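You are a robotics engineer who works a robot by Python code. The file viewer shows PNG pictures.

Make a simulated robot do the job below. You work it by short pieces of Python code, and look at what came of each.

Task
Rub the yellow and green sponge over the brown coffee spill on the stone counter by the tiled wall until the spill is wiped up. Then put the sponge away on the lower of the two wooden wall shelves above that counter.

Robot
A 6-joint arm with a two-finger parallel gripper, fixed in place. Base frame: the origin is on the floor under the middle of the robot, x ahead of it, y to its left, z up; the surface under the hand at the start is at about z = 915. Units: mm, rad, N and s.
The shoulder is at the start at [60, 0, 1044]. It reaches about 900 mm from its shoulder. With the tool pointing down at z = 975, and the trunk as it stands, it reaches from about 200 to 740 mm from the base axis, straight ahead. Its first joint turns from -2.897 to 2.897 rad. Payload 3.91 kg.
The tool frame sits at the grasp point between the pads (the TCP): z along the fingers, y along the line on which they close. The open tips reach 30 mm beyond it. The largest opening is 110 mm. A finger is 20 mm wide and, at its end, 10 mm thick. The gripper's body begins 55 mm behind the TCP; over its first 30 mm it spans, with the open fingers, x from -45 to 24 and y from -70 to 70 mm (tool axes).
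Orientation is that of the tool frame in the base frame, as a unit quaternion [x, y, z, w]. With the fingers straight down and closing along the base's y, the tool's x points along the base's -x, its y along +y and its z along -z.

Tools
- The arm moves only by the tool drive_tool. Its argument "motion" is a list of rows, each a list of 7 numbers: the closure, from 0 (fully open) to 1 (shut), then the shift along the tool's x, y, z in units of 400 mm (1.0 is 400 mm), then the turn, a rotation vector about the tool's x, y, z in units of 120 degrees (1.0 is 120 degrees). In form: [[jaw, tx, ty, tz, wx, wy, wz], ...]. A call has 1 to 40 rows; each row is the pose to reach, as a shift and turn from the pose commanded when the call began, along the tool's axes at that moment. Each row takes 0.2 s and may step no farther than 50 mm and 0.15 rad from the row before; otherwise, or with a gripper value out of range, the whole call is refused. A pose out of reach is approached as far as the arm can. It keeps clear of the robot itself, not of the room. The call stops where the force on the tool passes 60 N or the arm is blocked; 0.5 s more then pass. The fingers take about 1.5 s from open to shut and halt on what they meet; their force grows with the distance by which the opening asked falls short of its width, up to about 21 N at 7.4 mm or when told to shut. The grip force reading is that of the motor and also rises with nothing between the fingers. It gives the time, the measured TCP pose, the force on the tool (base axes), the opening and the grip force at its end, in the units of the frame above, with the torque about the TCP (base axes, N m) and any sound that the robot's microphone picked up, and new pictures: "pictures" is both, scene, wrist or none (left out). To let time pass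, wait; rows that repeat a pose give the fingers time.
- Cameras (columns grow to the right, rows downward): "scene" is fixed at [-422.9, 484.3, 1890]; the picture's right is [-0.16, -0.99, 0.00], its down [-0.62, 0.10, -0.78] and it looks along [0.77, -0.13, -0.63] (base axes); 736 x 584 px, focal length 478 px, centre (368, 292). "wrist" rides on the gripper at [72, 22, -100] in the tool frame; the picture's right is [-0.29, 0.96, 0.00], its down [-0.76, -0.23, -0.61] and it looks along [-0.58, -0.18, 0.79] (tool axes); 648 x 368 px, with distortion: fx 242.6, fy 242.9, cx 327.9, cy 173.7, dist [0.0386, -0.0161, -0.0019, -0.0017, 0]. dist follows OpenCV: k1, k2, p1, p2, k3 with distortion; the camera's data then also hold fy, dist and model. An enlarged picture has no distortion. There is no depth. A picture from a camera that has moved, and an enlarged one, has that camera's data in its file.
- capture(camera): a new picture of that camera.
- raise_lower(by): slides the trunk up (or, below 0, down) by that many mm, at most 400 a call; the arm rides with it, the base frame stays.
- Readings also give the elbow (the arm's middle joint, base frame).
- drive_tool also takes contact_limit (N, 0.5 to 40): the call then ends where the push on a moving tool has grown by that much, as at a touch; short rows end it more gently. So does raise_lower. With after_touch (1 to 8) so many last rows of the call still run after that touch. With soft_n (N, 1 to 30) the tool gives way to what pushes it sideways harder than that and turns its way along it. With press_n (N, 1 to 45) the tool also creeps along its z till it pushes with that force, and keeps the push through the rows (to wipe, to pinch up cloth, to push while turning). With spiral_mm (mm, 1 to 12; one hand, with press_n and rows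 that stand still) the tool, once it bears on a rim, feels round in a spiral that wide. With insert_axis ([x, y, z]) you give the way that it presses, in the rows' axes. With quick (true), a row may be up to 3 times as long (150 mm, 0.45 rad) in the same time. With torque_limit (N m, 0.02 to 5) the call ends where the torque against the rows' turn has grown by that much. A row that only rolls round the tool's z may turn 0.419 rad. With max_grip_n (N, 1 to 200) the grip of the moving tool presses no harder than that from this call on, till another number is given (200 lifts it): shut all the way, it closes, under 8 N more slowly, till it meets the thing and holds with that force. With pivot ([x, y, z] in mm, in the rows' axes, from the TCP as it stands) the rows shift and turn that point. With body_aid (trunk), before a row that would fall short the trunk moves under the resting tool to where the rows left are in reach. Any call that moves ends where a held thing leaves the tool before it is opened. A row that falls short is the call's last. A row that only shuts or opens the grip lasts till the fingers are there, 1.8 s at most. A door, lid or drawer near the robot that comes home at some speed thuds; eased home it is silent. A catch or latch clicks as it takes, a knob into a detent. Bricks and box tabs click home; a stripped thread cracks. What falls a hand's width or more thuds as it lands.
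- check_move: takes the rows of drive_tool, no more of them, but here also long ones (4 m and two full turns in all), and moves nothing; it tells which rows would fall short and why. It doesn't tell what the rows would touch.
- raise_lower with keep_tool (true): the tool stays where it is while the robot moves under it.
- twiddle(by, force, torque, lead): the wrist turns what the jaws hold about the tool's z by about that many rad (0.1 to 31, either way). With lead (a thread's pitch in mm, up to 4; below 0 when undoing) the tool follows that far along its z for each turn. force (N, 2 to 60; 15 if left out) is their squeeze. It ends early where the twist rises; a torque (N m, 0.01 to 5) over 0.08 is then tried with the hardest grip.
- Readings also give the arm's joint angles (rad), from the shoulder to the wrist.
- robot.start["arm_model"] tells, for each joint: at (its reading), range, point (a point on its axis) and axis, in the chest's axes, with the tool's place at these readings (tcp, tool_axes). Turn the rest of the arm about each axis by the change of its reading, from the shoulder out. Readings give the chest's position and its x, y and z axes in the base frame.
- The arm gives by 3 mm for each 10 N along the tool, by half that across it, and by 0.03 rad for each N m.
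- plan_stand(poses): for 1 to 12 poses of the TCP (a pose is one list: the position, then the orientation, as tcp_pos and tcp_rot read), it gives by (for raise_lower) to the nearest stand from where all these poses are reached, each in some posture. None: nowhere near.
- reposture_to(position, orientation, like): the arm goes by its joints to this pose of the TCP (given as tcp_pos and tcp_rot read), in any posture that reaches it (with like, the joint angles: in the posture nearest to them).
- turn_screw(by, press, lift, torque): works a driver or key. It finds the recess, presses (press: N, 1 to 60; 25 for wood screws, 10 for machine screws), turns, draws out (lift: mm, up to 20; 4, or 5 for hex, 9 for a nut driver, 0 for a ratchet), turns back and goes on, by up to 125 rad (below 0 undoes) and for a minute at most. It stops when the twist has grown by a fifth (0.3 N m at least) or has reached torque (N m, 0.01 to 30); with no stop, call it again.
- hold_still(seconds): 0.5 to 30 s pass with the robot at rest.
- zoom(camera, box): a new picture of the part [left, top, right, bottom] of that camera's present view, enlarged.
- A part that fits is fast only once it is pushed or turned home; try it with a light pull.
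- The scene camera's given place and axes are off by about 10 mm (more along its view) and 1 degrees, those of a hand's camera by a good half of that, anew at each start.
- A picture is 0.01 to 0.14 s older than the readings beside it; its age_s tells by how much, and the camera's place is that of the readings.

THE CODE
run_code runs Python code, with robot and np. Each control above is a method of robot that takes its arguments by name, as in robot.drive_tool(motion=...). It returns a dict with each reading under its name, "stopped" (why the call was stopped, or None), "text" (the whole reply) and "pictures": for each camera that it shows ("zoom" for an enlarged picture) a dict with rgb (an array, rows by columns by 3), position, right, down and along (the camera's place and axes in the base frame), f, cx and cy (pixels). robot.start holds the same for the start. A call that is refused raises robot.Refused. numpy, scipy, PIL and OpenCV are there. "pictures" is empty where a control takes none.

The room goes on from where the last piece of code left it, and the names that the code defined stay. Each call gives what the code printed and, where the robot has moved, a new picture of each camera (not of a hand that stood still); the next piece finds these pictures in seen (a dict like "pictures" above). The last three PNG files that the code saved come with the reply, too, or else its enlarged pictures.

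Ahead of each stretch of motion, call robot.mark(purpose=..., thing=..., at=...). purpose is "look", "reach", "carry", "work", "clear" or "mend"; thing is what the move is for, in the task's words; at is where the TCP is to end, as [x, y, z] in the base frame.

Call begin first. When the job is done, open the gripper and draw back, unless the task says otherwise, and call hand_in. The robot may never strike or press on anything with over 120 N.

Request:
begin()

```text
The code runs in /workdir/runs/start0.
time: 0.0
tcp_pos: [439.6, 4.9, 1234.0]
tcp_rot: [-0.001, 1.0, 0.0, 0.0]
contact_force: [0.3, -0.1, -0.4]
wrist_torque: [-0.01, -0.02, 0.02]
finger_gap: 110.1
gripper_force: 0.0
joint angles: [-0.01, 0.201, 0.0, 1.185, 0.0, 1.754, 0.01]
elbow: [104.3, -0.2, 1407.3]
trunk travel left (down, up): [-484.0, 106.0]
chest position: [0.8, 1.9, 1043.8]
chest axes: [[1.0, 0.0, -0.0004], [0.0, 1.0, -0.0005], [0.0004, 0.0005, 1.0]]
at 0 s; pictures: scene, wrist
```

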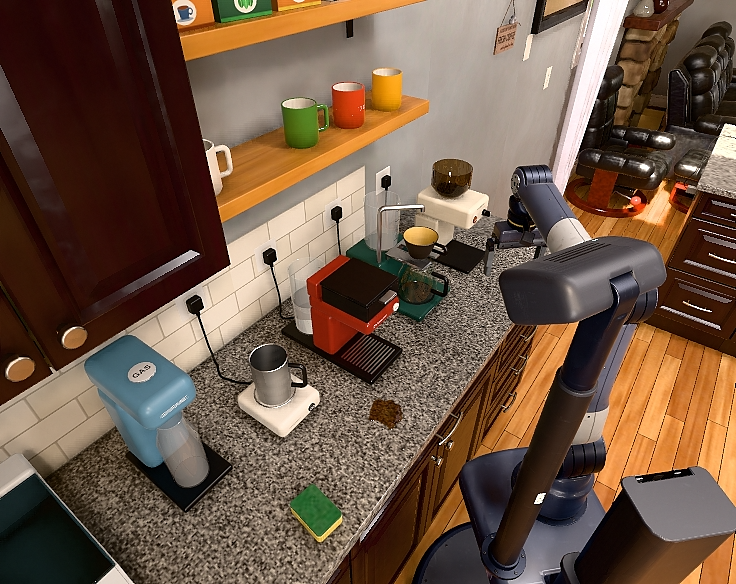

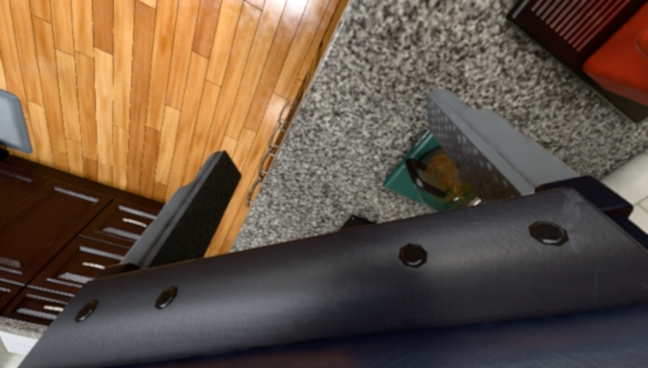

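```python
print({k:v for k,v in robot.start.items() if k not in ('pictures','text')})
for c,p in robot.start['pictures'].items():
    print(c,{k:v for k,v in p.items() if k!='rgb'})
from PIL import Image
z1=robot.zoom(camera='scene',box=[260,370,440,560])
z2=robot.zoom(camera='scene',box=[160,0,460,240])
for z in (z1,z2):
    print({k:v for k,v in z['pictures']['zoom'].items() if k!='rgb'}, z['pictures']['zoom']['rgb'].shape)
```

```text
{'stopped': None, 'time': 0.0, 'tcp_pos': [439.6, 4.9, 1234.0], 'tcp_rot': [-0.001, 1.0, 0.0, 0.0], 'contact_force': [0.3, -0.1, -0.4], 'wrist_torque': [-0.01, -0.02, 0.02], 'finger_gap': 110.1, 'gripper_force': 0.0, 'joint angles': [-0.01, 0.201, 0.0, 1.185, 0.0, 1.754, 0.01], 'elbow': [104.3, -0.2, 1407.3], 'trunk travel left (down, up)': [-484.0, 106.0], 'chest position': [0.8, 1.9, 1043.8], 'chest axes': [[1.0, 0.0, -0.0004], [0.0, 1.0, -0.0005], [0.0004, 0.0005, 1.0]], 'arm_model': {'at': [-0.011, 0.20159, 0.0, 1.1856, 0.0, 1.75423, 0.011], 'range': [[-2.86234, 2.86234], [-1.46608, 2.05949], [0.0, 0.0], [0.03491, 2.6529], [-2.86234, 2.86234], [-2.00713, 2.00713], [-3.00197, 3.00197]], 'point': [[59.6, -0.4, -165.4], [59.6, -0.5, 0.2], [81.4, -0.3, 107.2], [102.9, -0.2, 362.8], [214.1, 1.1, 353.0], [438.7, 3.5, 394.8], [438.7, 3.6, 324.8]], 'axis': [[0.0004, 0.0005, -1.0], [-0.0111, 0.9999, 0.0005], [0.0, 0.0, 0.0], [-0.0111, 0.9999, 0.0005], [0.9831, 0.0108, 0.1829], [-0.0111, 0.9999, 0.0004], [0.0005, 0.0004, -1.0]], 'slides': [False, False, False, False, False, False, False], 'tcp': [438.8, 3.6, 189.8], 'tool_axes': [[-1.0, 0.0, -0.0005], [0.0, 1.0, 0.0004], [0.0005, 0.0004, -1.0]]}}
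scene {'position': array([-422.9,  484.3, 1890. ]), 'right': array([-0.1643, -0.9864,  0.    ]), 'down': array([-0.622 ,  0.1036, -0.7761]), 'along': array([ 0.7656, -0.1275, -0.6306]), 'f': 478.0, 'cx': 368.0, 'cy': 292.0, 'age_s': 0.086}
wrist {'position': array([ 368.9,   26.3, 1331.6]), 'right': array([0.2915, 0.9566, 0.0011]), 'down': array([ 0.76  , -0.2323,  0.607 ]), 'along': array([ 0.5809, -0.1761, -0.7946]), 'f': 242.6, 'cx': 327.9, 'cy': 173.7, 'fy': 242.9, 'dist': array([ 0.0386, -0.0161, -0.0019, -0.0017,  0.    ]), 'model': 'radial', 'age_s': 0.082}
{'position': array([-422.9,  484.3, 1890. ]), 'right': array([-0.1643, -0.9864,  0.    ]), 'down': array([-0.622 ,  0.1036, -0.7761]), 'along': array([ 0.7656, -0.1275, -0.6306]), 'f': 1469.4, 'cx': 423.3, 'cy': -239.7, 'age_s': 0.086} (584, 736, 3)
{'position': array([-422.9,  484.3, 1890. ]), 'right': array([-0.1643, -0.9864,  0.    ]), 'down': array([-0.622 ,  0.1036, -0.7761]), 'along': array([ 0.7656, -0.1275, -0.6306]), 'f': 1163.2, 'cx': 509.1, 'cy': 710.5, 'age_s': 0.086} (584, 736, 3)
at 0 s; pictures: 002_zoom.png, 003_zoom.png
```

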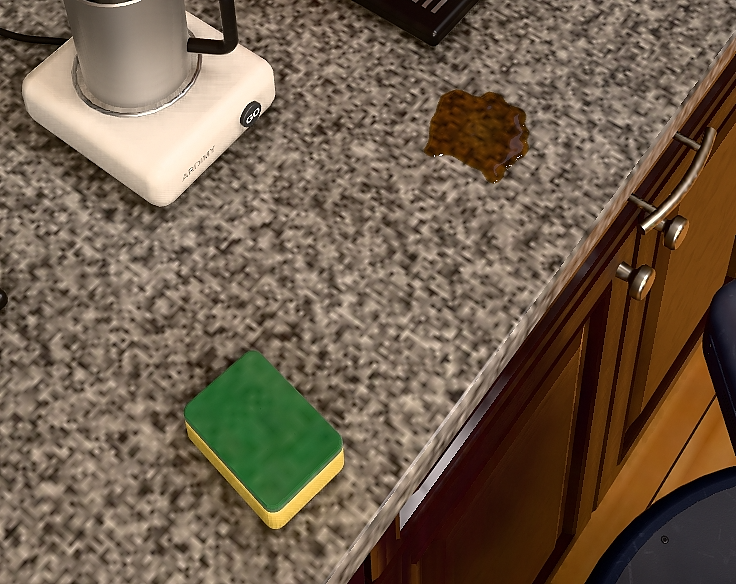

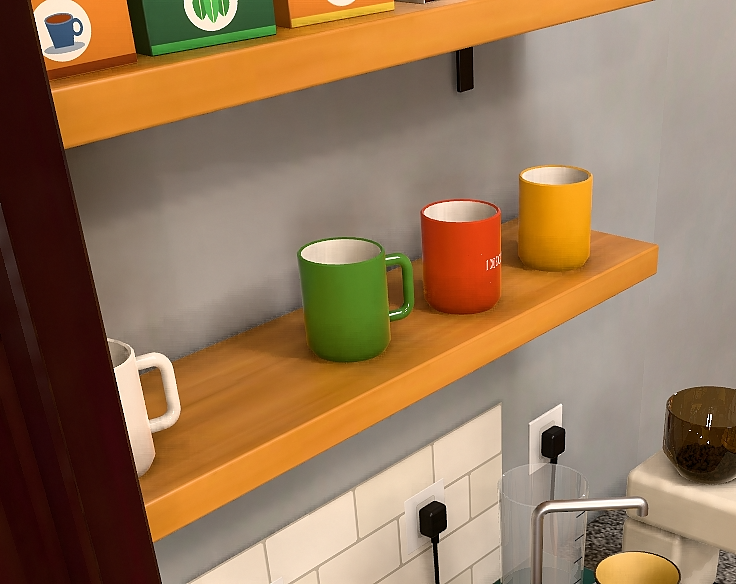

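```python
import cv2
from scipy.spatial.transform import Rotation as R
np.set_printoptions(precision=1,suppress=True)
S=robot.start['pictures']['scene']; W0=robot.start['pictures']['wrist']
Z1=z1['pictures']['zoom']; Z2=z2['pictures']['zoom']
def ray(c,u,v):
    if 'dist' in c:
        K=np.array([[c['f'],0,c['cx']],[0,c['fy'],c['cy']],[0,0,1]])
        x,y=cv2.undistortPoints(np.array([[[u,v]]],float),K,np.array(c['dist'],float))[0,0]
    else:
        x=(u-c['cx'])/c['f'];y=(v-c['cy'])/c['f']
    d=np.array(c['along'])+x*np.array(c['right'])+y*np.array(c['down'])
    return np.array(c['position'],float),d/np.linalg.norm(d)
def onz(c,u,v,z):
    o,d=ray(c,u,v); return o+d*(z-o[2])/d[2]
def proj(c,P):
    q=np.array(P,float)-c['position']; X=np.array([q@c['right'],q@c['down'],q@c['along']])
    if 'dist' in c:
        K=np.array([[c['f'],0,c['cx']],[0,c['fy'],c['cy']],[0,0,1]])
        return cv2.projectPoints(X[None],np.zeros(3),np.zeros(3),K,np.array(c['dist'],float))[0][0,0]
    return np.array([c['cx']+c['f']*X[0]/X[2],c['cy']+c['f']*X[1]/X[2]])
def tri(obs):
    A=np.zeros((3,3));b=np.zeros(3)
    for c,u,v in obs:
        o,d=ray(c,u,v);M=np.eye(3)-np.outer(d,d);A+=M;b+=M@o
    P=np.linalg.solve(A,b)
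    return P,[np.linalg.norm(np.cross(P-ray(c,u,v)[0],ray(c,u,v)[1])) for c,u,v in obs]
print('sponge top',[onz(Z1,*p,945) for p in [(253,346),(181,411),(274,516),(348,443)]])
print('sponge bottom',[onz(Z1,*p,915) for p in [(185,436),(276,532),(346,464)]])
print('spill',[onz(Z1,*p,915) for p in [(478,133),(425,150),(440,97),(460,89),(492,92),(524,112),(528,150),(497,183)]])
print('edge',[onz(S,*p,915) for p in [(326,583),(400,473),(470,378),(510,325)]])
print('edge z',[onz(Z1,*p,915) for p in [(322,583),(530,310),(730,35)]])
print('wall',[onz(S,*p,915) for p in [(50,477),(200,365),(275,310)]])
print('frother',[onz(S,*p,915) for p in [(283,438),(320,404),(238,408)]])
print('espresso',[onz(S,*p,915) for p in [(371,385),(403,353),(283,333)]])
print('soda',[onz(S,*p,915) for p in [(185,513),(232,469),(127,458)]])
print('wrist edge',[onz(W0,*p,915) for p in [(350,0),(290,125),(233,250)]])
```

```text
sponge top [array([116.7, 512.6, 945. ]), array([ 78.8, 562.9, 945. ]), array([  1.5, 508.2, 945. ]), array([ 39.5, 456.8, 945. ])]
sponge bottom [array([ 76.9, 563.4, 915. ]), array([  4.8, 508.5, 915. ]), array([ 40.5, 459. , 915. ])]
spill [array([286.1, 321.8, 915. ]), array([277. , 366.4, 915. ]), array([326.3, 345.6, 915. ]), array([331.6, 328. , 915. ]), array([324.3, 302.5, 915. ]), array([300.2, 280.9, 915. ]), array([263.6, 285.8, 915. ]), array([237.6, 316.2, 915. ])]
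edge [array([-68.1, 504. , 915. ]), array([124.5, 321.6, 915. ]), array([360.2,  80.1, 915. ]), array([ 537.4, -104.8,  915. ])]
edge z [array([-30.5, 482.9, 915. ]), array([128.7, 314.5, 915. ]), array([350.2,  89.6, 915. ])]
wall [array([ 241.3, 1080. ,  915. ]), array([525.1, 790.2, 915. ]), array([721. , 585.2, 915. ])]
frother [array([256.8, 573.7, 915. ]), array([340.8, 479.3, 915. ]), array([362.1, 681.8, 915. ])]
espresso [array([379.9, 342.7, 915. ]), array([478. , 235.1, 915. ]), array([614. , 563.7, 915. ])]
soda [array([110.1, 778. , 915. ]), array([195.3, 687.7, 915. ]), array([262.1, 923.9, 915. ])]
wrist edge [array([394.1,  51.3, 915. ]), array([ 543.5, -100.4,  915. ]), array([ 853.8, -399.5,  915. ])]
at 0 s; pictures: none, as the robot has not moved
```

```python
E=np.array([onz(S,*p,915) for p in [(326,583),(400,473),(470,378),(510,325)]]+[onz(Z1,*p,915) for p in [(322,583),(530,310),(730,35)]])
c=E.mean(0);u=np.linalg.svd(E-c)[2][0];u*=np.sign(u[0]);n=np.array([-u[1],u[0],0]);print(u*100,n*100,c@n, np.degrees(np.arctan2(n[1],n[0])))
def un(P): return np.array([P@u,P@n,P[2]])
def xyz(a,b,z): return a*u+b*n+np.array([0,0,z])
def onn(c,uu,v,d0):
    o,d=ray(c,uu,v); return o+d*(d0-o@n)/(d@n)
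print('wall',[un(onz(S,*p,915)) for p in [(50,477),(200,365),(275,310)]])
print('cam',un(S['position']))
for wd in (927,937):
    print('shelf back',[un(onn(Z2,*p,wd)) for p in [(175,358),(240,333),(303,308),(415,260),(510,221)]])
z3=robot.zoom(camera='scene',box=[190,110,330,230])
z4=robot.zoom(camera='scene',box=[275,475,365,550])
z5=robot.zoom(camera='scene',box=[320,50,450,150])
```

```text
[ 70.1 -71.3  -0. ] [71.3 70.1  0. ] 311.89803885427244 44.52071070043375
wall [array([-600.9,  929.3,  915. ]), array([-195.2,  928.4,  915. ]), array([ 88.3, 924.4, 915. ])]
cam [-641.8   38.  1890. ]
shelf back [array([  38.7,  927. , 1451.3]), array([ 122.9,  927. , 1449.3]), array([ 212.8,  927. , 1448. ]), array([ 396.9,  927. , 1449.2]), array([ 582.5,  927. , 1448.4])]
shelf back [array([  46.4,  937. , 1446.3]), array([ 131.5,  937. , 1444.3]), array([ 222.4,  937. , 1443. ]), array([ 408.6,  937. , 1444.2]), array([ 596.3,  937. , 1443.4])]
at 0 s; pictures: 004_zoom.png, 005_zoom.png, 006_zoom.png
```

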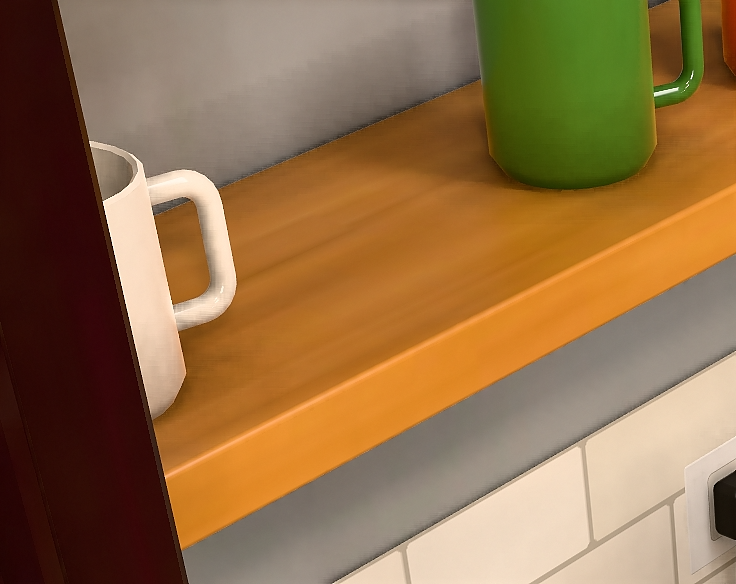

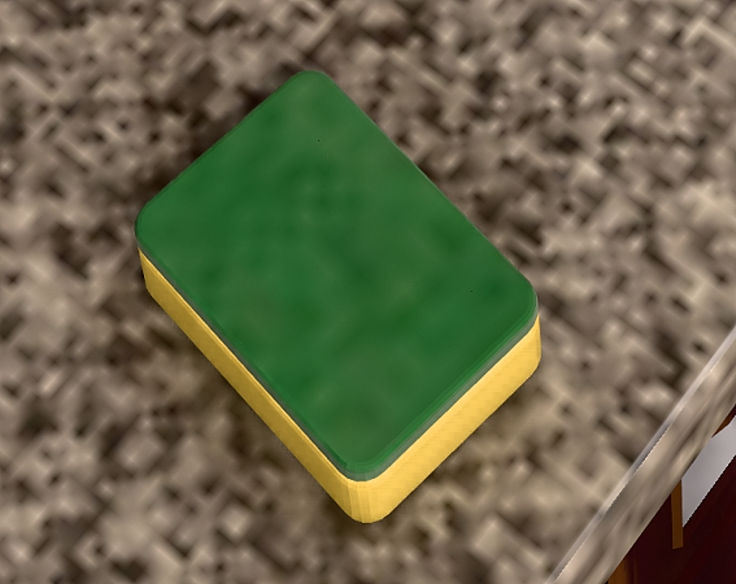

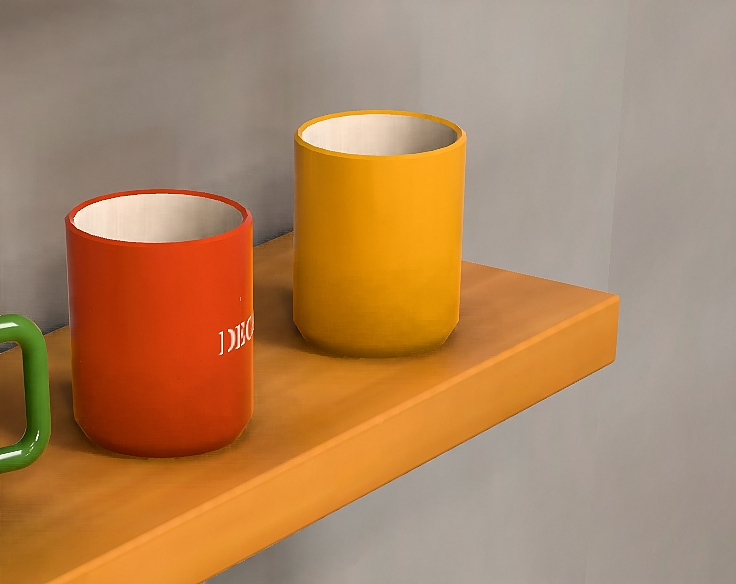

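```python
Z3=z3['pictures']['zoom'];Z4=z4['pictures']['zoom'];Z5=z5['pictures']['zoom']
H=1447
print('front',[un(onz(Z3,*p,H)) for p in [(168,474),(450,328),(734,185)]], un(onz(Z5,619,295,H)))
fn=un(onz(Z3,450,328,H))[1]
print('front bottom',[un(onn(Z3,*p,fn)) for p in [(184,548),(734,256)]])
print('green mug base',[un(onz(Z3,*p,H)) for p in [(570,190),(495,165),(653,155)]])
print('white mug base',[un(onz(Z3,*p,H)) for p in [(155,418),(185,385)]])
print('white handle',[un(onn(Z3,236,270,d)) for d in (780,810,840)])
print('upper shelf',[un(onn(Z2,*p,fn)) for p in [(66,148),(52,90),(400,63),(660,3)]])
print('cabinet corner',[un(onn(S,230,264,d)) for d in (580,600,620)])
sp=[onz(Z4,*p,945) for p in [(312,60),(126,228),(358,487),(548,300)]]
print(sp,np.mean(sp,0),[np.linalg.norm(sp[i]-sp[i-1]) for i in range(4)],[np.degrees(np.arctan2(*(sp[i]-sp[i-1])[1::-1])) for i in range(4)])
print(un(np.mean(sp,0)), un(np.array([286,322,915])))
def Rt(yaw,tilt):
    # fingers point down, leaning toward heading yaw by tilt
    return R.from_euler('z',yaw,degrees=True)*R.from_euler('y',-tilt,degrees=True)*R.from_quat([0,1,0,0])
for tilt in (0,20,30,45,60,75):
    for nn in (770,800):
        P=xyz(40,nn,H+25)
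        try:
            r=robot.plan_stand(poses=[list(P)+list(Rt(42,tilt).as_quat())]); print(tilt,nn,P,r['text'])
        except Exception as e: print(e)
```

```text
front [array([-161.7,  733.5, 1447. ]), array([  -6.2,  735.2, 1447. ]), array([ 185.3,  734.2, 1447. ])] [ 615.3  732.5 1447. ]
front bottom [array([-160.8,  735.2, 1413. ]), array([ 184. ,  735.2, 1411.2])]
green mug base [array([ 134.5,  793.8, 1447. ]), array([ 135.8,  844.1, 1447. ]), array([ 190.8,  789.9, 1447. ])]
white mug base [array([-134.5,  773.4, 1447. ]), array([-108.2,  785.9, 1447. ])]
white handle [array([ -76.8,  780. , 1487.2]), array([ -54. ,  810. , 1470.9]), array([ -31.1,  840. , 1454.6])]
upper shelf [array([-161.5,  735.2, 1701.4]), array([-162.3,  735.2, 1734.7]), array([ 166.4,  735.2, 1702.6]), array([ 583.3,  735.2, 1698.5])]
cabinet corner [array([-270.4,  580. , 1444.4]), array([-256.7,  600. , 1428. ]), array([-242.9,  620. , 1411.5])]
[array([116.3, 512.2, 945. ]), array([ 77.7, 563.5, 945. ]), array([  2.3, 509.5, 945. ]), array([ 40.8, 457.5, 945. ])] [ 59.2 510.6 945. ] [np.float64(93.20473184010002), np.float64(64.19870298375359), np.float64(92.73068679453642), np.float64(64.75250155124736)] [np.float64(35.946179633590994), np.float64(126.97271761177646), np.float64(-144.40019584966362), np.float64(-53.457060229855855)]
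[-322.5  400.3  945. ] [-29.1 429.7 915. ]
0 770 [ 577.1  511.4 1472. ] by: None
0 800 [ 598.4  532.4 1472. ] by: None
20 770 [ 577.1  511.4 1472. ] by: None
20 800 [ 598.4  532.4 1472. ] by: None
30 770 [ 577.1  511.4 1472. ] by: None
30 800 [ 598.4  532.4 1472. ] by: None
45 770 [ 577.1  511.4 1472. ] by: None
45 800 [ 598.4  532.4 1472. ] by: None
60 770 [ 577.1  511.4 1472. ] by: None
60 800 [ 598.4  532.4 1472. ] by: None
75 770 [ 577.1  511.4 1472. ] by: 100.0
75 800 [ 598.4  532.4 1472. ] by: None
at 0 s; pictures: scene, wrist
```

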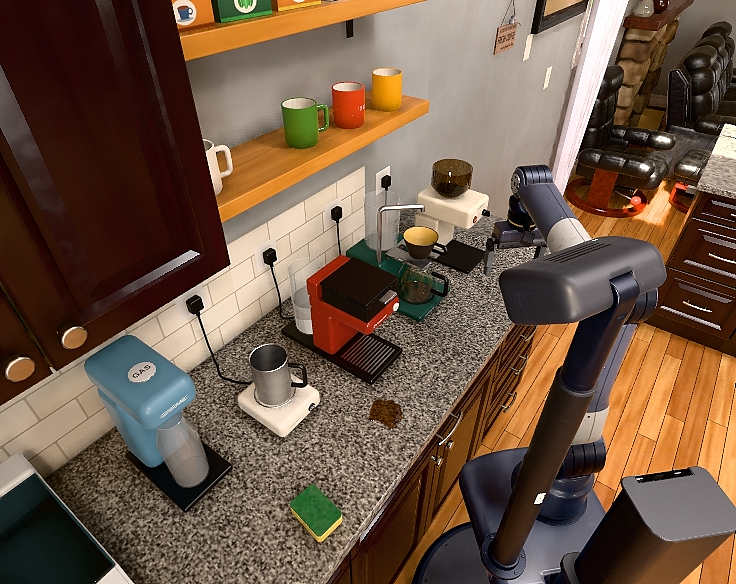

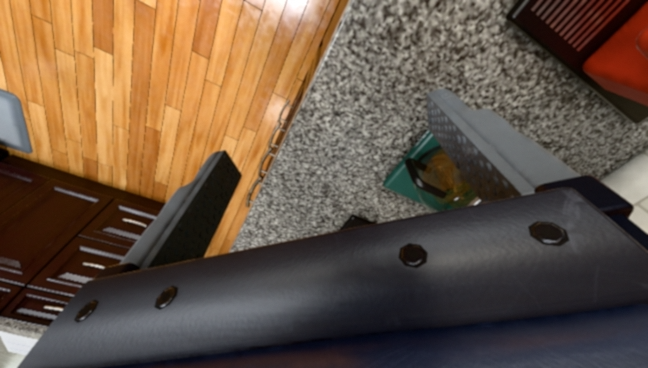

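```python
np.set_printoptions(precision=2,suppress=True,linewidth=160)
from scipy.optimize import least_squares
from scipy.spatial.transform import Slerp
AM=robot.start['arm_model']; q_at=np.array(AM['at']); RNG=np.array(AM['range'])
CH=np.array(robot.start['chest position'])
def fk(q,ch=CH,pts=False):
    Rm=np.eye(3);t=np.zeros(3);P=[]
    for i in range(7):
        p=np.array(AM['point'][i]);a=np.array(AM['axis'][i])
        P.append(Rm@p+t+ch)
        if np.linalg.norm(a)<.5: continue
        Ri=R.from_rotvec(a/np.linalg.norm(a)*(q[i]-q_at[i])).as_matrix()
        t=t+Rm@(p-Ri@p);Rm=Rm@Ri
    pos=Rm@np.array(AM['tcp'])+t+ch; rot=R.from_matrix(Rm@np.array(AM['tool_axes']).T)
    return (pos,rot,P) if pts else (pos,rot)
idx=[0,1,3,4,5,6]
def ik(P,Rr,q0,ch=CH):
    def f(x):
        q=np.zeros(7);q[idx]=x;p,r=fk(q,ch)
        return np.r_[p-P,200*(r*Rr.inv()).as_rotvec()]
    s=least_squares(f,np.array(q0)[idx]);q=np.zeros(7);q[idx]=s.x
    return q,np.linalg.norm(s.fun)
def Ru(yaw,tilt): return Rt(yaw,tilt)*R.from_euler('z',180,degrees=True)
q0=np.array(robot.start['joint angles']);P0=np.array(robot.start['tcp_pos']);R0=R.from_quat(robot.start['tcp_rot'])
print(fk(q0)[0])
def trace(poses,q,ch=CH,every=1):
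    for i,(P,Rr) in enumerate(poses):
        qn,e=ik(P,Rr,q,ch);bad=[j for j in idx if not RNG[j,0]<qn[j]<RNG[j,1]]
        if i%every==0 or bad or i==len(poses)-1:
            pts=fk(qn,ch,True)[2]
            print(i,P.round(0),qn,'dq %.2f'%np.abs(qn-q).max(),'err %.1f'%e,bad,'wr',pts[5].round(0),'el',pts[3].round(0))
        q=qn
    return q
def line(Pa,Ra,Pb,Rb,N):
    sl=Slerp([0,1],R.concatenate([Ra,Rb]))
    return [(Pa+(Pb-Pa)*s,sl(s)) for s in np.linspace(0,1,N+1)[1:]]
Rg=Ru(36,62); print((Rg*R0.inv()).as_rotvec(),(Rg*R0.inv()).magnitude())
Pg=np.array([48,503,944.])
q=trace(line(P0,R0,Pg+[0,0,90],Rg,10),q0)
print('grasp');q=trace([(Pg,Rg)],q)
print('wipe');q=trace([(xyz(a,b,944),Rg) for a,b in [(-200,410),(-100,417),(-30,417),(40,417),(40,400),(40,435)]],q)
print('shelf');CH2=CH+[0,0,105]
q=trace(line(xyz(-80,417,1050),Rg,xyz(30,640,1500),Ru(30,68),10)+[(xyz(35,780,1490),Ru(34,68)),(xyz(35,780,1475),Ru(34,66))],q,CH2)
```

```text
[ 439.64    5.12 1234.03]
[ 1.32  0.43 -2.2 ] 2.60712613223444
0 [ 400.   55. 1214.] [-0.07  0.11  0.    1.35  0.14  1.7   0.31] dq 0.30 err 0.0 [] wr [ 406.   27. 1417.] el [  70.    2. 1409.]
1 [ 361.  105. 1194.] [-0.15  0.01  0.    1.52  0.28  1.59  0.6 ] dq 0.29 err 0.0 [] wr [ 367.   49. 1391.] el [  34.   -3. 1408.]
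2 [ 322.  154. 1174.] [-0.27 -0.1   0.    1.7   0.4   1.43  0.9 ] dq 0.30 err 0.0 [] wr [ 321.   73. 1362.] el [  -2.  -16. 1403.]
3 [ 283.  204. 1154.] [-0.44 -0.2   0.    1.87  0.48  1.19  1.23] dq 0.33 err 0.0 [] wr [ 269.  100. 1330.] el [ -30.  -42. 1395.]
4 [ 244.  254. 1134.] [-0.71 -0.26  0.    2.02  0.47  0.87  1.65] dq 0.42 err 0.0 [] wr [ 212.  132. 1296.] el [ -34.  -80. 1387.]
5 [ 205.  304. 1114.] [-1.08 -0.25  0.    2.12  0.16  0.51  2.37] dq 0.72 err 0.0 [] wr [ 151.  171. 1261.] el [   4. -104. 1389.]
6 [ 165.  354. 1094.] [-1.44 -0.11  0.    2.14 -0.84  0.4   3.76] dq 1.40 err 0.0 [6] wr [  88.  217. 1226.] el [  51.  -68. 1402.]
7 [ 126.  403. 1074.] [-1.7   0.12  0.    2.06 -1.34  0.64  4.65] dq 0.89 err 0.0 [6] wr [  25.  270. 1192.] el [  58.   14. 1409.]
8 [  87.  453. 1054.] [-1.86  0.36  0.    1.89 -1.38  0.88  5.04] dq 0.39 err 0.0 [6] wr [ -38.  330. 1160.] el [  31.   98. 1395.]
9 [  48.  503. 1034.] [-1.95  0.6   0.    1.64 -1.3   1.09  5.25] dq 0.25 err 0.0 [6] wr [ -98.  397. 1130.] el [  -7.  169. 1362.]
grasp
0 [ 48. 503. 944.] [-1.95  0.79  0.    1.67 -1.42  1.05  5.5 ] dq 0.25 err 0.0 [6] wr [ -98.  397. 1040.] el [ -29.  223. 1321.]
wipe
0 [152. 430. 944.] [-1.74  0.65  0.    2.01 -1.73  0.93  5.74] dq 0.34 err 0.0 [6] wr [   6.  324. 1040.] el [  27.  196. 1352.]
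1 [227. 364. 944.] [-1.49  0.57  0.    2.23 -2.09  0.88  5.94] dq 0.36 err 0.0 [6] wr [  81.  257. 1040.] el [  74.  172. 1367.]
2 [276. 314. 944.] [-1.24  0.53  0.    2.35 -2.41  0.88  6.09] dq 0.33 err 0.0 [6] wr [ 130.  207. 1040.] el [ 111.  152. 1373.]
3 [325. 264. 944.] [-0.92  0.52  0.    2.41 -2.81  0.88  6.2 ] dq 0.39 err 0.0 [6] wr [ 179.  157. 1040.] el [ 154.  124. 1375.]
4 [313. 252. 944.] [-0.93  0.51  0.    2.46 -2.8   0.92  6.22] dq 0.05 err 0.0 [6] wr [ 167.  146. 1040.] el [ 150.  123. 1376.]
5 [338. 276. 944.] [-0.91  0.53  0.    2.36 -2.81  0.84  6.19] dq 0.10 err 0.0 [6] wr [ 192.  170. 1040.] el [ 158.  126. 1373.]
shelf
0 [ 265.  357. 1095.] [-1.35  0.4   0.    2.22 -2.09  0.76  5.78] dq 0.71 err 0.0 [6] wr [ 116.  252. 1189.] el [  85.  114. 1496.]
1 [ 288.  365. 1140.] [-1.28  0.29  0.    2.14 -1.97  0.65  5.54] dq 0.23 err 0.0 [6] wr [ 138.  261. 1232.] el [  82.   72. 1507.]
2 [ 312.  373. 1185.] [-1.21  0.21  0.    2.05 -1.8   0.56  5.28] dq 0.26 err 0.0 [6] wr [ 160.  270. 1276.] el [  76.   43. 1511.]
3 [ 336.  381. 1230.] [-1.16  0.16  0.    1.94 -1.58  0.51  5.  ] dq 0.29 err 0.0 [6] wr [ 182.  278. 1319.] el [  71.   26. 1513.]
4 [ 359.  388. 1275.] [-1.11  0.13  0.    1.82 -1.35  0.49  4.7 ] dq 0.30 err 0.0 [6] wr [ 203.  287. 1362.] el [  69.   18. 1514.]
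5 [ 383.  396. 1320.] [-1.06  0.13  0.    1.68 -1.12  0.5   4.42] dq 0.28 err 0.0 [6] wr [ 225.  296. 1405.] el [  69.   18. 1514.]
6 [ 407.  404. 1365.] [-1.02  0.15  0.    1.52 -0.92  0.54  4.18] dq 0.24 err 0.0 [6] wr [ 247.  305. 1448.] el [  74.   23. 1513.]
7 [ 430.  412. 1410.] [-0.98  0.19  0.    1.35 -0.75  0.61  3.98] dq 0.20 err 0.0 [6] wr [ 269.  314. 1491.] el [  82.   34. 1512.]
8 [ 454.  420. 1455.] [-0.95  0.25  0.    1.16 -0.63  0.69  3.82] dq 0.19 err 0.0 [6] wr [ 291.  323. 1534.] el [  95.   50. 1509.]
9 [ 477.  427. 1500.] [-0.92  0.32  0.    0.94 -0.53  0.79  3.68] dq 0.22 err 0.0 [6] wr [ 313.  332. 1577.] el [ 113.   70. 1504.]
10 [ 581.  522. 1490.] [-0.85  0.83  0.    0.19 -0.29  0.97  3.41] dq 0.75 err 0.0 [6] wr [ 423.  416. 1567.] el [ 224.  188. 1416.]
11 [ 581.  522. 1475.] [-0.85  0.82  0.    0.23 -0.29  0.97  3.41] dq 0.04 err 0.0 [6] wr [ 426.  417. 1558.] el [ 223.  187. 1419.]
at 0 s; pictures: none, as the robot has not moved
```

```python
cmdP,cmdR=P0.copy(),R0
def rows(poses,jaw,P=None,Rr=None):
    P=cmdP if P is None else P; Rr=cmdR if Rr is None else Rr
    jaw=np.broadcast_to(jaw,(len(poses),))
    return [[float(j)]+list(map(float,Rr.inv().apply(p-P)/400))+list(map(float,(Rr.inv()*r).as_rotvec()/np.radians(120))) for j,(p,r) in zip(jaw,poses)]
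def steps(poses,P=None,Rr=None):
    L=[(cmdP if P is None else P,cmdR if Rr is None else Rr)]+list(poses)
    return max(np.linalg.norm(b[0]-a[0]) for a,b in zip(L,L[1:])),max((a[1].inv()*b[1]).magnitude() for a,b in zip(L,L[1:]))
def ease(N,r=0.25):
    t=(np.arange(N)+.5)/N; v=np.minimum(1,np.minimum(t,1-t)/r); return np.cumsum(v)/v.sum()
h=np.array([np.cos(np.radians(36)),np.sin(np.radians(36)),0])
Ppre=Pg-35*h+[0,0,70]
qpre,e=ik(Ppre,Rg,[-1.95,0.6,0,1.64,-1.3,1.09,-1.03]);print(qpre,e)
path=[fk(q0+(qpre-q0)*s) for s in ease(26,.18)]; path[-1]=(Ppre,Rg)
for p,r in path[::2]: print(un(p).round(0),'z',r.apply([0,0,1]),'cam',un(p+r.apply([72,22,-100])).round(0),'ang %.2f'%(R0.inv()*r).magnitude())
print(steps(path))
print(robot.check_move(motion=rows(path,0))['text'])
ext=path[1::2]+[(Pg,Rg)]+[(xyz(a,b,944),Rg) for a,b in [(-200,410),(-100,417),(-30,417),(35,417),(35,400),(35,435)]]
print(robot.check_move(motion=rows(ext,0))['text'])
# heights of machines
print('espresso top',[un(onn(S,366,307,d)) for d in (510,530,550)])
```

```text
[-2.03  0.62  0.    1.68 -1.29  1.14 -0.94] 2.1512389642182809e-13
[ 303.  319. 1232.] z [ 0.   -0.01 -1.  ] cam [ 237.  283. 1332.] ang 0.01
[ 291.  337. 1220.] z [-0.01 -0.06 -1.  ] cam [ 226.  297. 1319.] ang 0.14
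[ 263.  369. 1195.] z [ 0.01 -0.16 -0.99] cam [ 201.  324. 1294.] ang 0.39
[ 222.  404. 1170.] z [ 0.07 -0.28 -0.96] cam [ 167.  351. 1268.] ang 0.70
[ 175.  435. 1146.] z [ 0.17 -0.36 -0.92] cam [ 127.  374. 1245.] ang 1.03
[ 121.  459. 1125.] z [ 0.31 -0.4  -0.86] cam [  82.  392. 1224.] ang 1.37
[  59.  476. 1107.] z [ 0.46 -0.39 -0.8 ] cam [  32.  406. 1206.] ang 1.72
[  -9.  484. 1089.] z [ 0.61 -0.31 -0.73] cam [ -25.  413. 1191.] ang 2.07
[ -83.  480. 1073.] z [ 0.73 -0.17 -0.66] cam [ -89.  410. 1176.] ang 2.44
[-160.  461. 1056.] z [ 0.81  0.01 -0.59] cam [-157.  395. 1162.] ang 2.81
[-236.  426. 1039.] z [ 0.82  0.23 -0.53] cam [-227.  364. 1147.] ang 3.11
[-298.  383. 1023.] z [ 0.77  0.42 -0.49] cam [-286.  324. 1133.] ang 2.79
[-327.  356. 1015.] z [ 0.72  0.51 -0.47] cam [-313.  299. 1126.] ang 2.63
(np.float64(43.65587138093855), 0.19050713892773358)
would fall short: row 21, 22, 23, 24, 25, 26 (row 21: joint 6 at its end (1 is at the shoulder); short by 14.0 mm and 1.676 rad; no clear posture reaches the last pose from here; it does with the tool turned by [-0.07, 0.401, 0.332] rad about the base axes; with body_aid the robot looks for a place from which the rows are in reach)
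would fall short: row 11, 12, 13, 14, 15, 16, 17, 18, 19, 20 (row 11: joint 6 at its end (1 is at the shoulder); short by 24.0 mm and 1.571 rad; another posture of the arm reaches the last pose; with body_aid the robot looks for a place from which the rows are in reach)
espresso top [array([  -0.31,  510.  , 1200.37]), array([  26.87,  530.  , 1171.14]), array([  54.06,  550.  , 1141.92])]
at 0 s; pictures: scene, wrist
```

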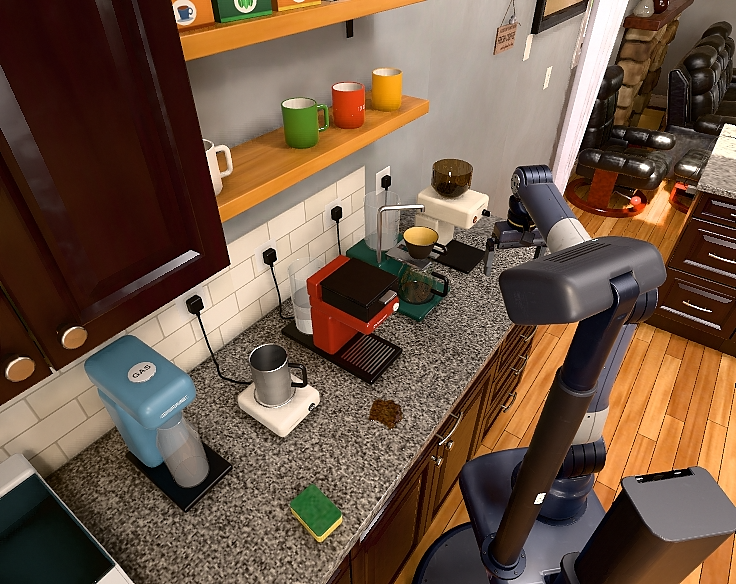

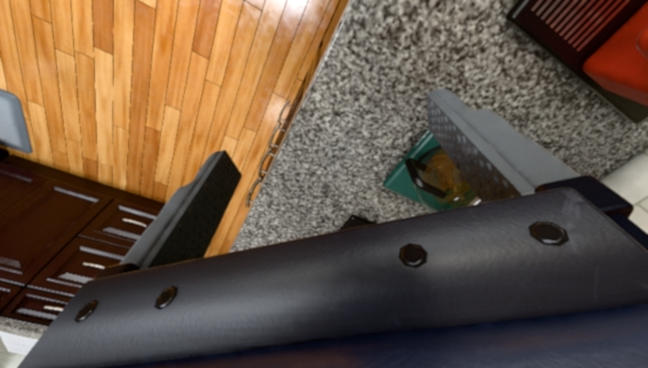

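```python
def rows(poses,jaw,P=None,Rr=None):
    P=cmdP if P is None else P; Rr=cmdR if Rr is None else Rr
    jaw=np.broadcast_to(jaw,(len(poses),));out=[];prev=np.zeros(3)
    for j,(p,r) in zip(jaw,poses):
        w=(Rr.inv()*r).as_rotvec();a=np.linalg.norm(w)
        if a>1e-6:
            w2=w*(a-2*np.pi)/a
            if np.linalg.norm(w2-prev)<np.linalg.norm(w-prev): w=w2
        prev=w
        out.append([float(j)]+list(map(float,Rr.inv().apply(p-P)/400))+list(map(float,w/np.radians(120))))
    return out
def chk(poses,jaw=0):
    try: return robot.check_move(motion=rows(poses,jaw))['text']
    except Exception as e: return 'REF '+str(e)
print(chk(path))
print(chk(ext))
for yaw in (36,46,56):
  for tilt in (45,55,62):
    print(yaw,tilt,[robot.plan_stand(poses=[list(Pg+d)+list(Ru(yaw,tilt).as_quat())])['text'] for d in ([0,0,0],[0,0,60])], ik(Pg,Ru(yaw,tilt),qpre)[0])
```

```text
would fall short: row 22, 23, 24, 25, 26 (row 22: the arm would meet the robot's body; short by 19.0 mm and 0.087 rad; no clear posture reaches the last pose from here; it does with the tool turned by [-0.07, 0.401, 0.332] rad about the base axes; with body_aid the robot looks for a place from which the rows are in reach)
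would fall short: row 11, 12, 13, 14, 15 (row 11: the arm would meet the robot's body; short by 20.0 mm and 0.087 rad; another posture of the arm reaches the last pose; with body_aid the robot looks for a place from which the rows are in reach)
36 45 ['by: 100.0', 'by: None'] [-1.87  0.7   0.    1.62 -1.08  0.86 -1.14]
36 55 ['by: None', 'by: None'] [-1.92  0.75  0.    1.66 -1.3   0.96 -0.91]
36 62 ['by: None', 'by: None'] [-1.95  0.79  0.    1.67 -1.42  1.05 -0.78]
46 45 ['by: 100.0', 'by: -100.0'] [-1.85  0.66  0.    1.71 -1.19  0.72 -1.17]
46 55 ['by: 100.0', 'by: None'] [-1.9   0.7   0.    1.75 -1.47  0.82 -0.88]
46 62 ['by: None', 'by: None'] [-1.93  0.75  0.    1.77 -1.62  0.92 -0.72]
56 45 ['by: 0.0', 'by: 0.0'] [-1.81  0.62  0.    1.78 -1.33  0.57 -1.19]
56 55 ['by: 100.0', 'by: -100.0'] [-1.86  0.67  0.    1.84 -1.69  0.69 -0.81]
56 62 ['by: 100.0', 'by: -200.0'] [-1.88  0.71  0.    1.87 -1.86  0.81 -0.62]
at 0 s; pictures: scene, wrist
```

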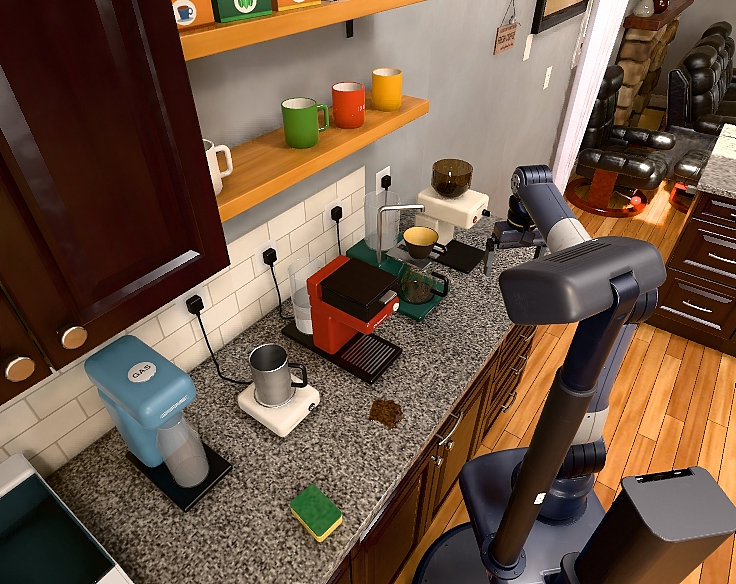

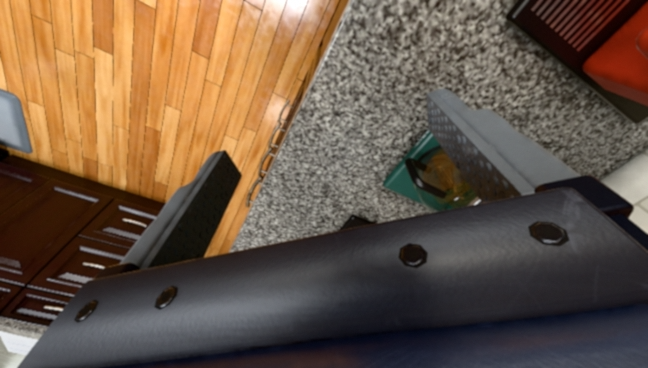

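```python
def hd(y): return np.array([np.cos(np.radians(y)),np.sin(np.radians(y)),0])
C=np.array([59.2,510.6,915]);TILT=62
Rg=Ru(126,TILT);Pg=C-12*hd(126)+[0,0,29];Ppre=Pg-35*hd(126)+[0,0,65]
qpre,e=ik(Ppre,Rg,[-1.2,0.6,0,1.9,1.5,.9,.8]);print(qpre,e)
path=[fk(q0+(qpre-q0)*s) for s in ease(20,.2)]; path[-1]=(Ppre,Rg)
for p,r in path[::2]: print(un(p).round(0),'z',r.apply([0,0,1]),'cam',un(p+r.apply([72,22,-100])).round(0),'wr',un(p+r.apply([0,0,-205])).round(0),'ang %.2f'%(R0.inv()*r).magnitude())
print(steps(path));print(chk(path))
Rw=Ru(80,TILT)
wp=[(Pg,Rg),(xyz(-200,415,975),Ru(100,TILT))]+[(xyz(a,b,944),Rw) for a,b in [(-100,420),(-100,400),(-100,435),(-30,420),(50,420),(50,400),(50,435)]]
q=trace(wp,qpre);print(chk(path[1::2]+wp))
for tilt in (62,65,68,72):
    for nn,zz in ((770,1476),(785,1476),(770,1495),(785,1495)):
        P=xyz(35,nn,zz);Rr=Ru(55,tilt)
        print(tilt,nn,zz,*ik(P,Rr,[-.75,.8,0,.3,.3,.97,2.8],CH2),robot.plan_stand(poses=[list(P)+list(Rr.as_quat())])['text'])
```

```text
[-1.18  0.51  0.    1.91  1.62  0.85  0.85] 2.5915811238937686e-13
[ 301.  322. 1231.] z [ 0.    0.01 -1.  ] cam [ 236.  285. 1331.] wr [ 303.  320. 1436.] ang 0.01
[ 268.  358. 1210.] z [-0.02  0.11 -0.99] cam [ 213.  313. 1313.] wr [ 287.  345. 1414.] ang 0.12
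[ 195.  413. 1175.] z [-0.09  0.29 -0.95] cam [ 159.  359. 1282.] wr [ 249.  385. 1371.] ang 0.31
[ 107.  453. 1146.] z [-0.2   0.44 -0.88] cam [  93.  395. 1256.] wr [ 200.  418. 1325.] ang 0.51
[  18.  473. 1122.] z [-0.31  0.56 -0.77] cam [  25.  419. 1235.] wr [ 144.  438. 1280.] ang 0.69
[ -66.  476. 1102.] z [-0.41  0.63 -0.66] cam [ -42.  431. 1216.] wr [  85.  445. 1237.] ang 0.86
[-142.  465. 1081.] z [-0.48  0.68 -0.56] cam [-103.  434. 1196.] wr [  26.  438. 1196.] ang 1.03
[-206.  444. 1057.] z [-0.51  0.71 -0.49] cam [-157.  429. 1171.] wr [ -29.  417. 1157.] ang 1.18
[-254.  415. 1029.] z [-0.52  0.72 -0.46] cam [-198.  418. 1141.] wr [ -74.  388. 1124.] ang 1.32
[-274.  396. 1011.] z [-0.52  0.71 -0.47] cam [-217.  408. 1122.] wr [ -95.  369. 1107.] ang 1.40
(np.float64(52.037128531996906), 0.12731330802044966)
every row is in reach
0 [ 66. 501. 944.] [-1.26  0.71  0.    1.86  1.83  0.83  0.63] dq 0.22 err 0.0 [] wr [ 173.  354. 1040.] el [ 125.  206. 1339.]
1 [156. 434. 975.] [-1.11  0.49  0.    2.14  2.21  0.71  0.46] dq 0.38 err 0.0 [] wr [ 187.  255. 1071.] el [ 125.  132. 1379.]
2 [229. 366. 944.] [-0.93  0.55  0.    2.3   2.58  0.83  0.18] dq 0.37 err 0.0 [] wr [ 198.  188. 1040.] el [ 157.  133. 1371.]
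3 [215. 352. 944.] [-0.95  0.53  0.    2.36  2.61  0.86  0.14] dq 0.06 err 0.0 [] wr [ 184.  174. 1040.] el [ 152.  130. 1373.]
4 [240. 376. 944.] [-0.92  0.56  0.    2.26  2.55  0.8   0.2 ] dq 0.10 err 0.0 [] wr [ 209.  198. 1040.] el [ 161.  135. 1368.]
5 [278. 316. 944.] [-0.63  0.55  0.    2.3   2.23  0.89  0.26] dq 0.32 err 0.0 [] wr [ 247.  138. 1040.] el [ 192.   98. 1371.]
6 [335. 259. 944.] [-0.31  0.57  0.    2.23  1.86  0.95  0.37] dq 0.37 err 0.0 [] wr [ 303.   81. 1040.] el [ 223.   54. 1367.]
7 [320. 245. 944.] [-0.28  0.55  0.    2.28  1.85  0.97  0.33] dq 0.05 err 0.0 [] wr [ 289.   67. 1040.] el [ 219.   47. 1370.]
8 [345. 269. 944.] [-0.34  0.58  0.    2.19  1.87  0.93  0.4 ] dq 0.10 err 0.0 [] wr [ 314.   91. 1040.] el [ 226.   60. 1364.]
every row is in reach
62 770 1476 [-0.73  0.84  0.    0.16  0.23  1.09  2.92] 5.407150416706523e-13 by: None
62 785 1476 [-0.73  1.01  0.   -0.17  0.21  1.23  2.96] 1.7164591196012162 by: None
62 770 1495 [-0.73  0.98  0.   -0.17  0.21  1.27  2.97] 1.5926555226239145 by: None
62 785 1495 [-0.73  0.99  0.   -0.17  0.21  1.22  2.97] 10.15592273138455 by: None
65 770 1476 [-0.73  0.78  0.    0.3   0.26  0.96  2.89] 3.5876155736445373e-13 by: None
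65 785 1476 [-0.73  0.88  0.    0.11  0.24  1.04  2.92] 5.101990258688523e-13 by: None
65 770 1495 [-0.73  0.84  0.    0.12  0.24  1.07  2.92] 2.642559364050851e-13 by: None
65 785 1495 [-0.73  1.    0.   -0.17  0.22  1.19  2.96] 3.195901396848382 by: None
68 770 1476 [-0.72  0.74  0.    0.4   0.29  0.85  2.86] 1.4064768883703569e-12 by: None
68 785 1476 [-0.73  0.82  0.    0.26  0.28  0.91  2.88] 6.235185284336058e-13 by: None
68 770 1495 [-0.72  0.78  0.    0.27  0.27  0.94  2.89] 4.118916247293571e-12 by: None
68 785 1495 [-0.73  0.89  0.    0.07  0.25  1.02  2.92] 4.940725476177885e-13 by: None
72 770 1476 [-0.72  0.7   0.    0.51  0.35  0.72  2.8 ] 3.5123442062607606e-13 by: None
72 785 1476 [-0.72  0.76  0.    0.4   0.33  0.76  2.83] 8.918759794570414e-12 by: None
72 770 1495 [-0.72  0.72  0.    0.4   0.32  0.79  2.84] 4.3273567099135884e-11 by: None
72 785 1495 [-0.72  0.8   0.    0.27  0.3   0.85  2.86] 1.3450948250467193e-11 by: None
at 0 s; pictures: scene, wrist
```

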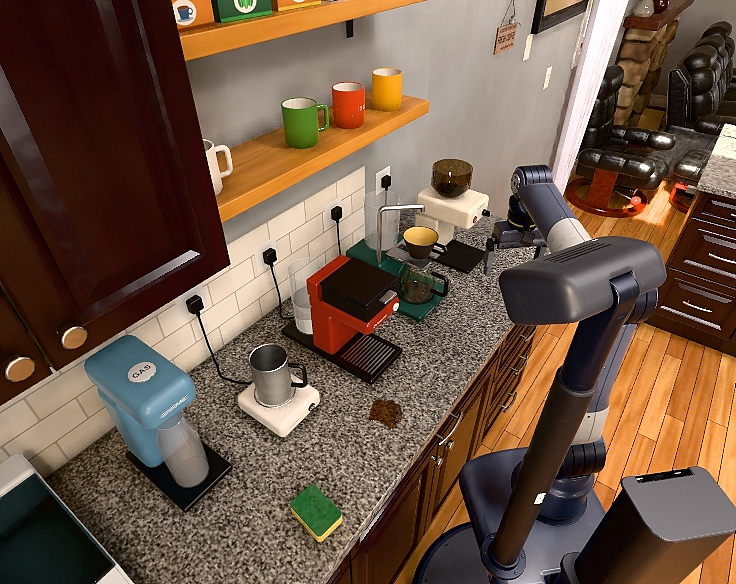

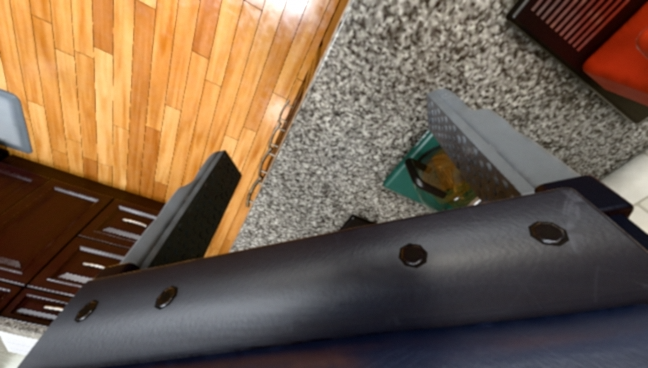

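```python
pre=[path[6],path[12],(xyz(-60,420,960),Rw),(xyz(-30,400,1100),Ru(78,64)),(xyz(0,480,1280),Ru(70,68)),(xyz(30,640,1390),Ru(60,72))]
print(chk(pre))
for yaw in (55,60):
  for tilt in (62,65,68,72):
    for nn,zz in ((770,1476),(785,1476),(785,1495)):
        P=xyz(35,nn,zz-105);Rr=Ru(yaw,tilt)
        print(yaw,tilt,nn,zz,ik(P,Rr,[-.75,.8,0,.3,.3,.97,2.8])[0],chk(pre+[(P,Rr)])[:150])
```

```text
every row is in reach
55 62 770 1476 [-0.73  0.84  0.    0.16  0.23  1.09  2.92] every row is in reach
55 62 785 1476 [-0.73  1.01  0.   -0.17  0.21  1.23  2.96] would fall short: row 7 (row 7: joint 3 at its end (1 is at the shoulder); short by 8.0 mm and 0.017 rad; the last pose is in reach with the trunk mov
55 62 785 1495 [-0.73  0.99  0.   -0.17  0.21  1.22  2.97] would fall short: row 7 (row 7: joint 3 at its end (1 is at the shoulder); short by 19.0 mm and 0.017 rad; the last pose is in reach with the trunk mo
55 65 770 1476 [-0.73  0.78  0.    0.3   0.26  0.96  2.89] every row is in reach
55 65 785 1476 [-0.73  0.88  0.    0.11  0.24  1.04  2.92] every row is in reach
55 65 785 1495 [-0.73  1.    0.   -0.17  0.22  1.19  2.96] would fall short: row 7 (row 7: joint 3 at its end (1 is at the shoulder); short by 10.0 mm and 0.017 rad; the last pose is in reach with the trunk mo
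55 68 770 1476 [-0.72  0.74  0.    0.4   0.29  0.85  2.86] every row is in reach
55 68 785 1476 [-0.73  0.82  0.    0.26  0.28  0.91  2.88] every row is in reach
55 68 785 1495 [-0.73  0.89  0.    0.07  0.25  1.02  2.92] every row is in reach
55 72 770 1476 [-0.72  0.7   0.    0.51  0.35  0.72  2.8 ] every row is in reach
55 72 785 1476 [-0.72  0.76  0.    0.4   0.33  0.76  2.83] every row is in reach
55 72 785 1495 [-0.72  0.8   0.    0.27  0.3   0.85  2.86] every row is in reach
60 62 770 1476 [-0.7   0.87  0.    0.09  0.34  1.14  2.83] every row is in reach
60 62 785 1476 [-0.7   1.01  0.   -0.17  0.32  1.24  2.87] would fall short: row 7 (row 7: joint 3 at its end (1 is at the shoulder); short by 11.0 mm and 0.017 rad; the last pose is in reach with the trunk mo
60 62 785 1495 [-0.7   1.    0.   -0.17  0.31  1.23  2.88] would fall short: row 7 (row 7: joint 3 at its end (1 is at the shoulder); short by 22.0 mm and 0.035 rad; the last pose is in reach with the trunk mo
60 65 770 1476 [-0.7   0.81  0.    0.25  0.37  1.01  2.78] every row is in reach
60 65 785 1476 [-0.7   0.93  0.    0.03  0.35  1.11  2.83] every row is in reach
60 65 785 1495 [-0.7   1.    0.   -0.17  0.33  1.2   2.87] would fall short: row 7 (row 7: joint 3 at its end (1 is at the shoulder); short by 13.0 mm and 0.017 rad; the last pose is in reach with the trunk mo
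60 68 770 1476 [-0.7   0.76  0.    0.36  0.42  0.9   2.73] every row is in reach
60 68 785 1476 [-0.7   0.85  0.    0.21  0.4   0.96  2.77] every row is in reach
60 68 785 1495 [-0.7   0.95  0.   -0.06  0.36  1.11  2.84] would fall short: row 7 (row 7: joint 3 at its end (1 is at the shoulder); short by 4.0 mm and 0.0 rad; the last pose is in reach with the trunk moved
60 72 770 1476 [-0.69  0.72  0.    0.47  0.49  0.78  2.66] every row is in reach
60 72 785 1476 [-0.69  0.79  0.    0.35  0.47  0.82  2.7 ] every row is in reach
60 72 785 1495 [-0.69  0.83  0.    0.21  0.43  0.91  2.75] every row is in reach
at 0 s; pictures: scene, wrist
```

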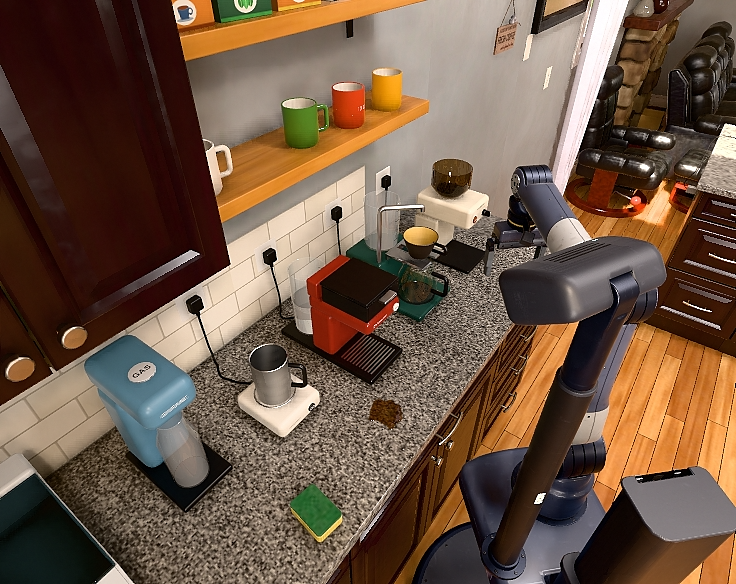

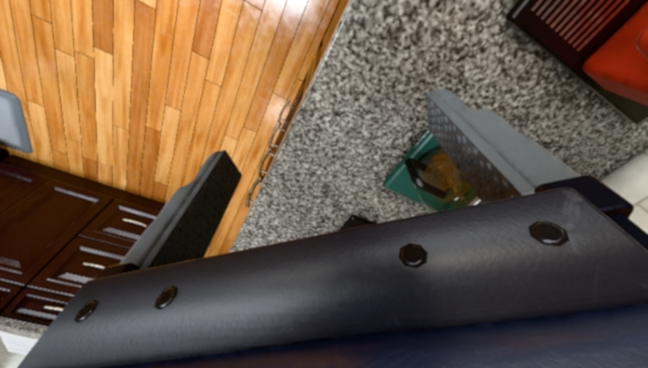

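```python
TILT=64
Rg=Ru(126,TILT);Pg=C-12*hd(126)+[0,0,29];Ppre=Pg-45*hd(126)+[0,0,60]
def bez(Ps,s):
    Ps=[np.array(p,float) for p in Ps]
    while len(Ps)>1: Ps=[a+(b-a)*s for a,b in zip(Ps,Ps[1:])]
    return Ps[0]
def curve(Ps,Ra,Rb,N,r=.25):
    ss=np.linspace(0,1,200);pp=np.array([bez(Ps,s) for s in ss]);L=np.r_[0,np.cumsum(np.linalg.norm(np.diff(pp,axis=0),axis=1))]
    sl=Slerp([0,1],R.concatenate([Ra,Rb]))
    return [(bez(Ps,np.interp(e*L[-1],L,ss)),sl(min(e,1))) for e in ease(N,r)]
path=curve([P0,xyz(0,390,1170),Ppre],R0,Rg,18,.2)
print(steps(path));trace(path,q0,every=2);print(chk(path))
```

```text
(np.float64(43.23809385620953), 0.09897090218739812)
0 [ 437.   10. 1233.] [-0.02  0.2   0.    1.19  0.    1.76  0.03] dq 0.02 err 0.0 [] wr [ 439.    9. 1438.] el [ 103.    2. 1407.]
2 [ 412.   50. 1222.] [-0.1   0.18  0.    1.25  0.06  1.8   0.19] dq 0.10 err 0.0 [] wr [ 430.   40. 1426.] el [  95.    5. 1408.]
4 [ 367.  119. 1201.] [-0.25  0.15  0.    1.36  0.19  1.81  0.47] dq 0.14 err 0.0 [] wr [ 412.   91. 1399.] el [  85.    8. 1408.]
6 [ 321.  187. 1175.] [-0.4   0.14  0.    1.48  0.36  1.74  0.73] dq 0.12 err 0.0 [] wr [ 388.  139. 1363.] el [  80.   10. 1409.]
8 [ 273.  253. 1145.] [-0.54  0.15  0.    1.61  0.54  1.59  0.93] dq 0.09 err 0.0 [] wr [ 359.  182. 1317.] el [  81.   14. 1408.]
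10 [ 224.  316. 1111.] [-0.7   0.19  0.    1.73  0.74  1.39  1.06] dq 0.11 err 0.0 [] wr [ 324.  222. 1264.] el [  90.   26. 1407.]
12 [ 174.  375. 1073.] [-0.86  0.27  0.    1.84  0.99  1.16  1.07] dq 0.14 err 0.0 [] wr [ 282.  260. 1204.] el [ 105.   53. 1403.]
14 [ 125.  431. 1032.] [-1.03  0.41  0.    1.92  1.36  0.96  0.93] dq 0.20 err 0.0 [] wr [ 235.  294. 1138.] el [ 120.  102. 1390.]
16 [  96.  461. 1007.] [-1.14  0.51  0.    1.94  1.63  0.9   0.79] dq 0.10 err 0.0 [] wr [ 205.  313. 1099.] el [ 124.  139. 1376.]
17 [  93.  464. 1004.] [-1.15  0.53  0.    1.94  1.66  0.9   0.77] dq 0.04 err 0.0 [] wr [ 201.  315. 1094.] el [ 124.  144. 1374.]
every row is in reach
at 0 s; pictures: scene, wrist
```

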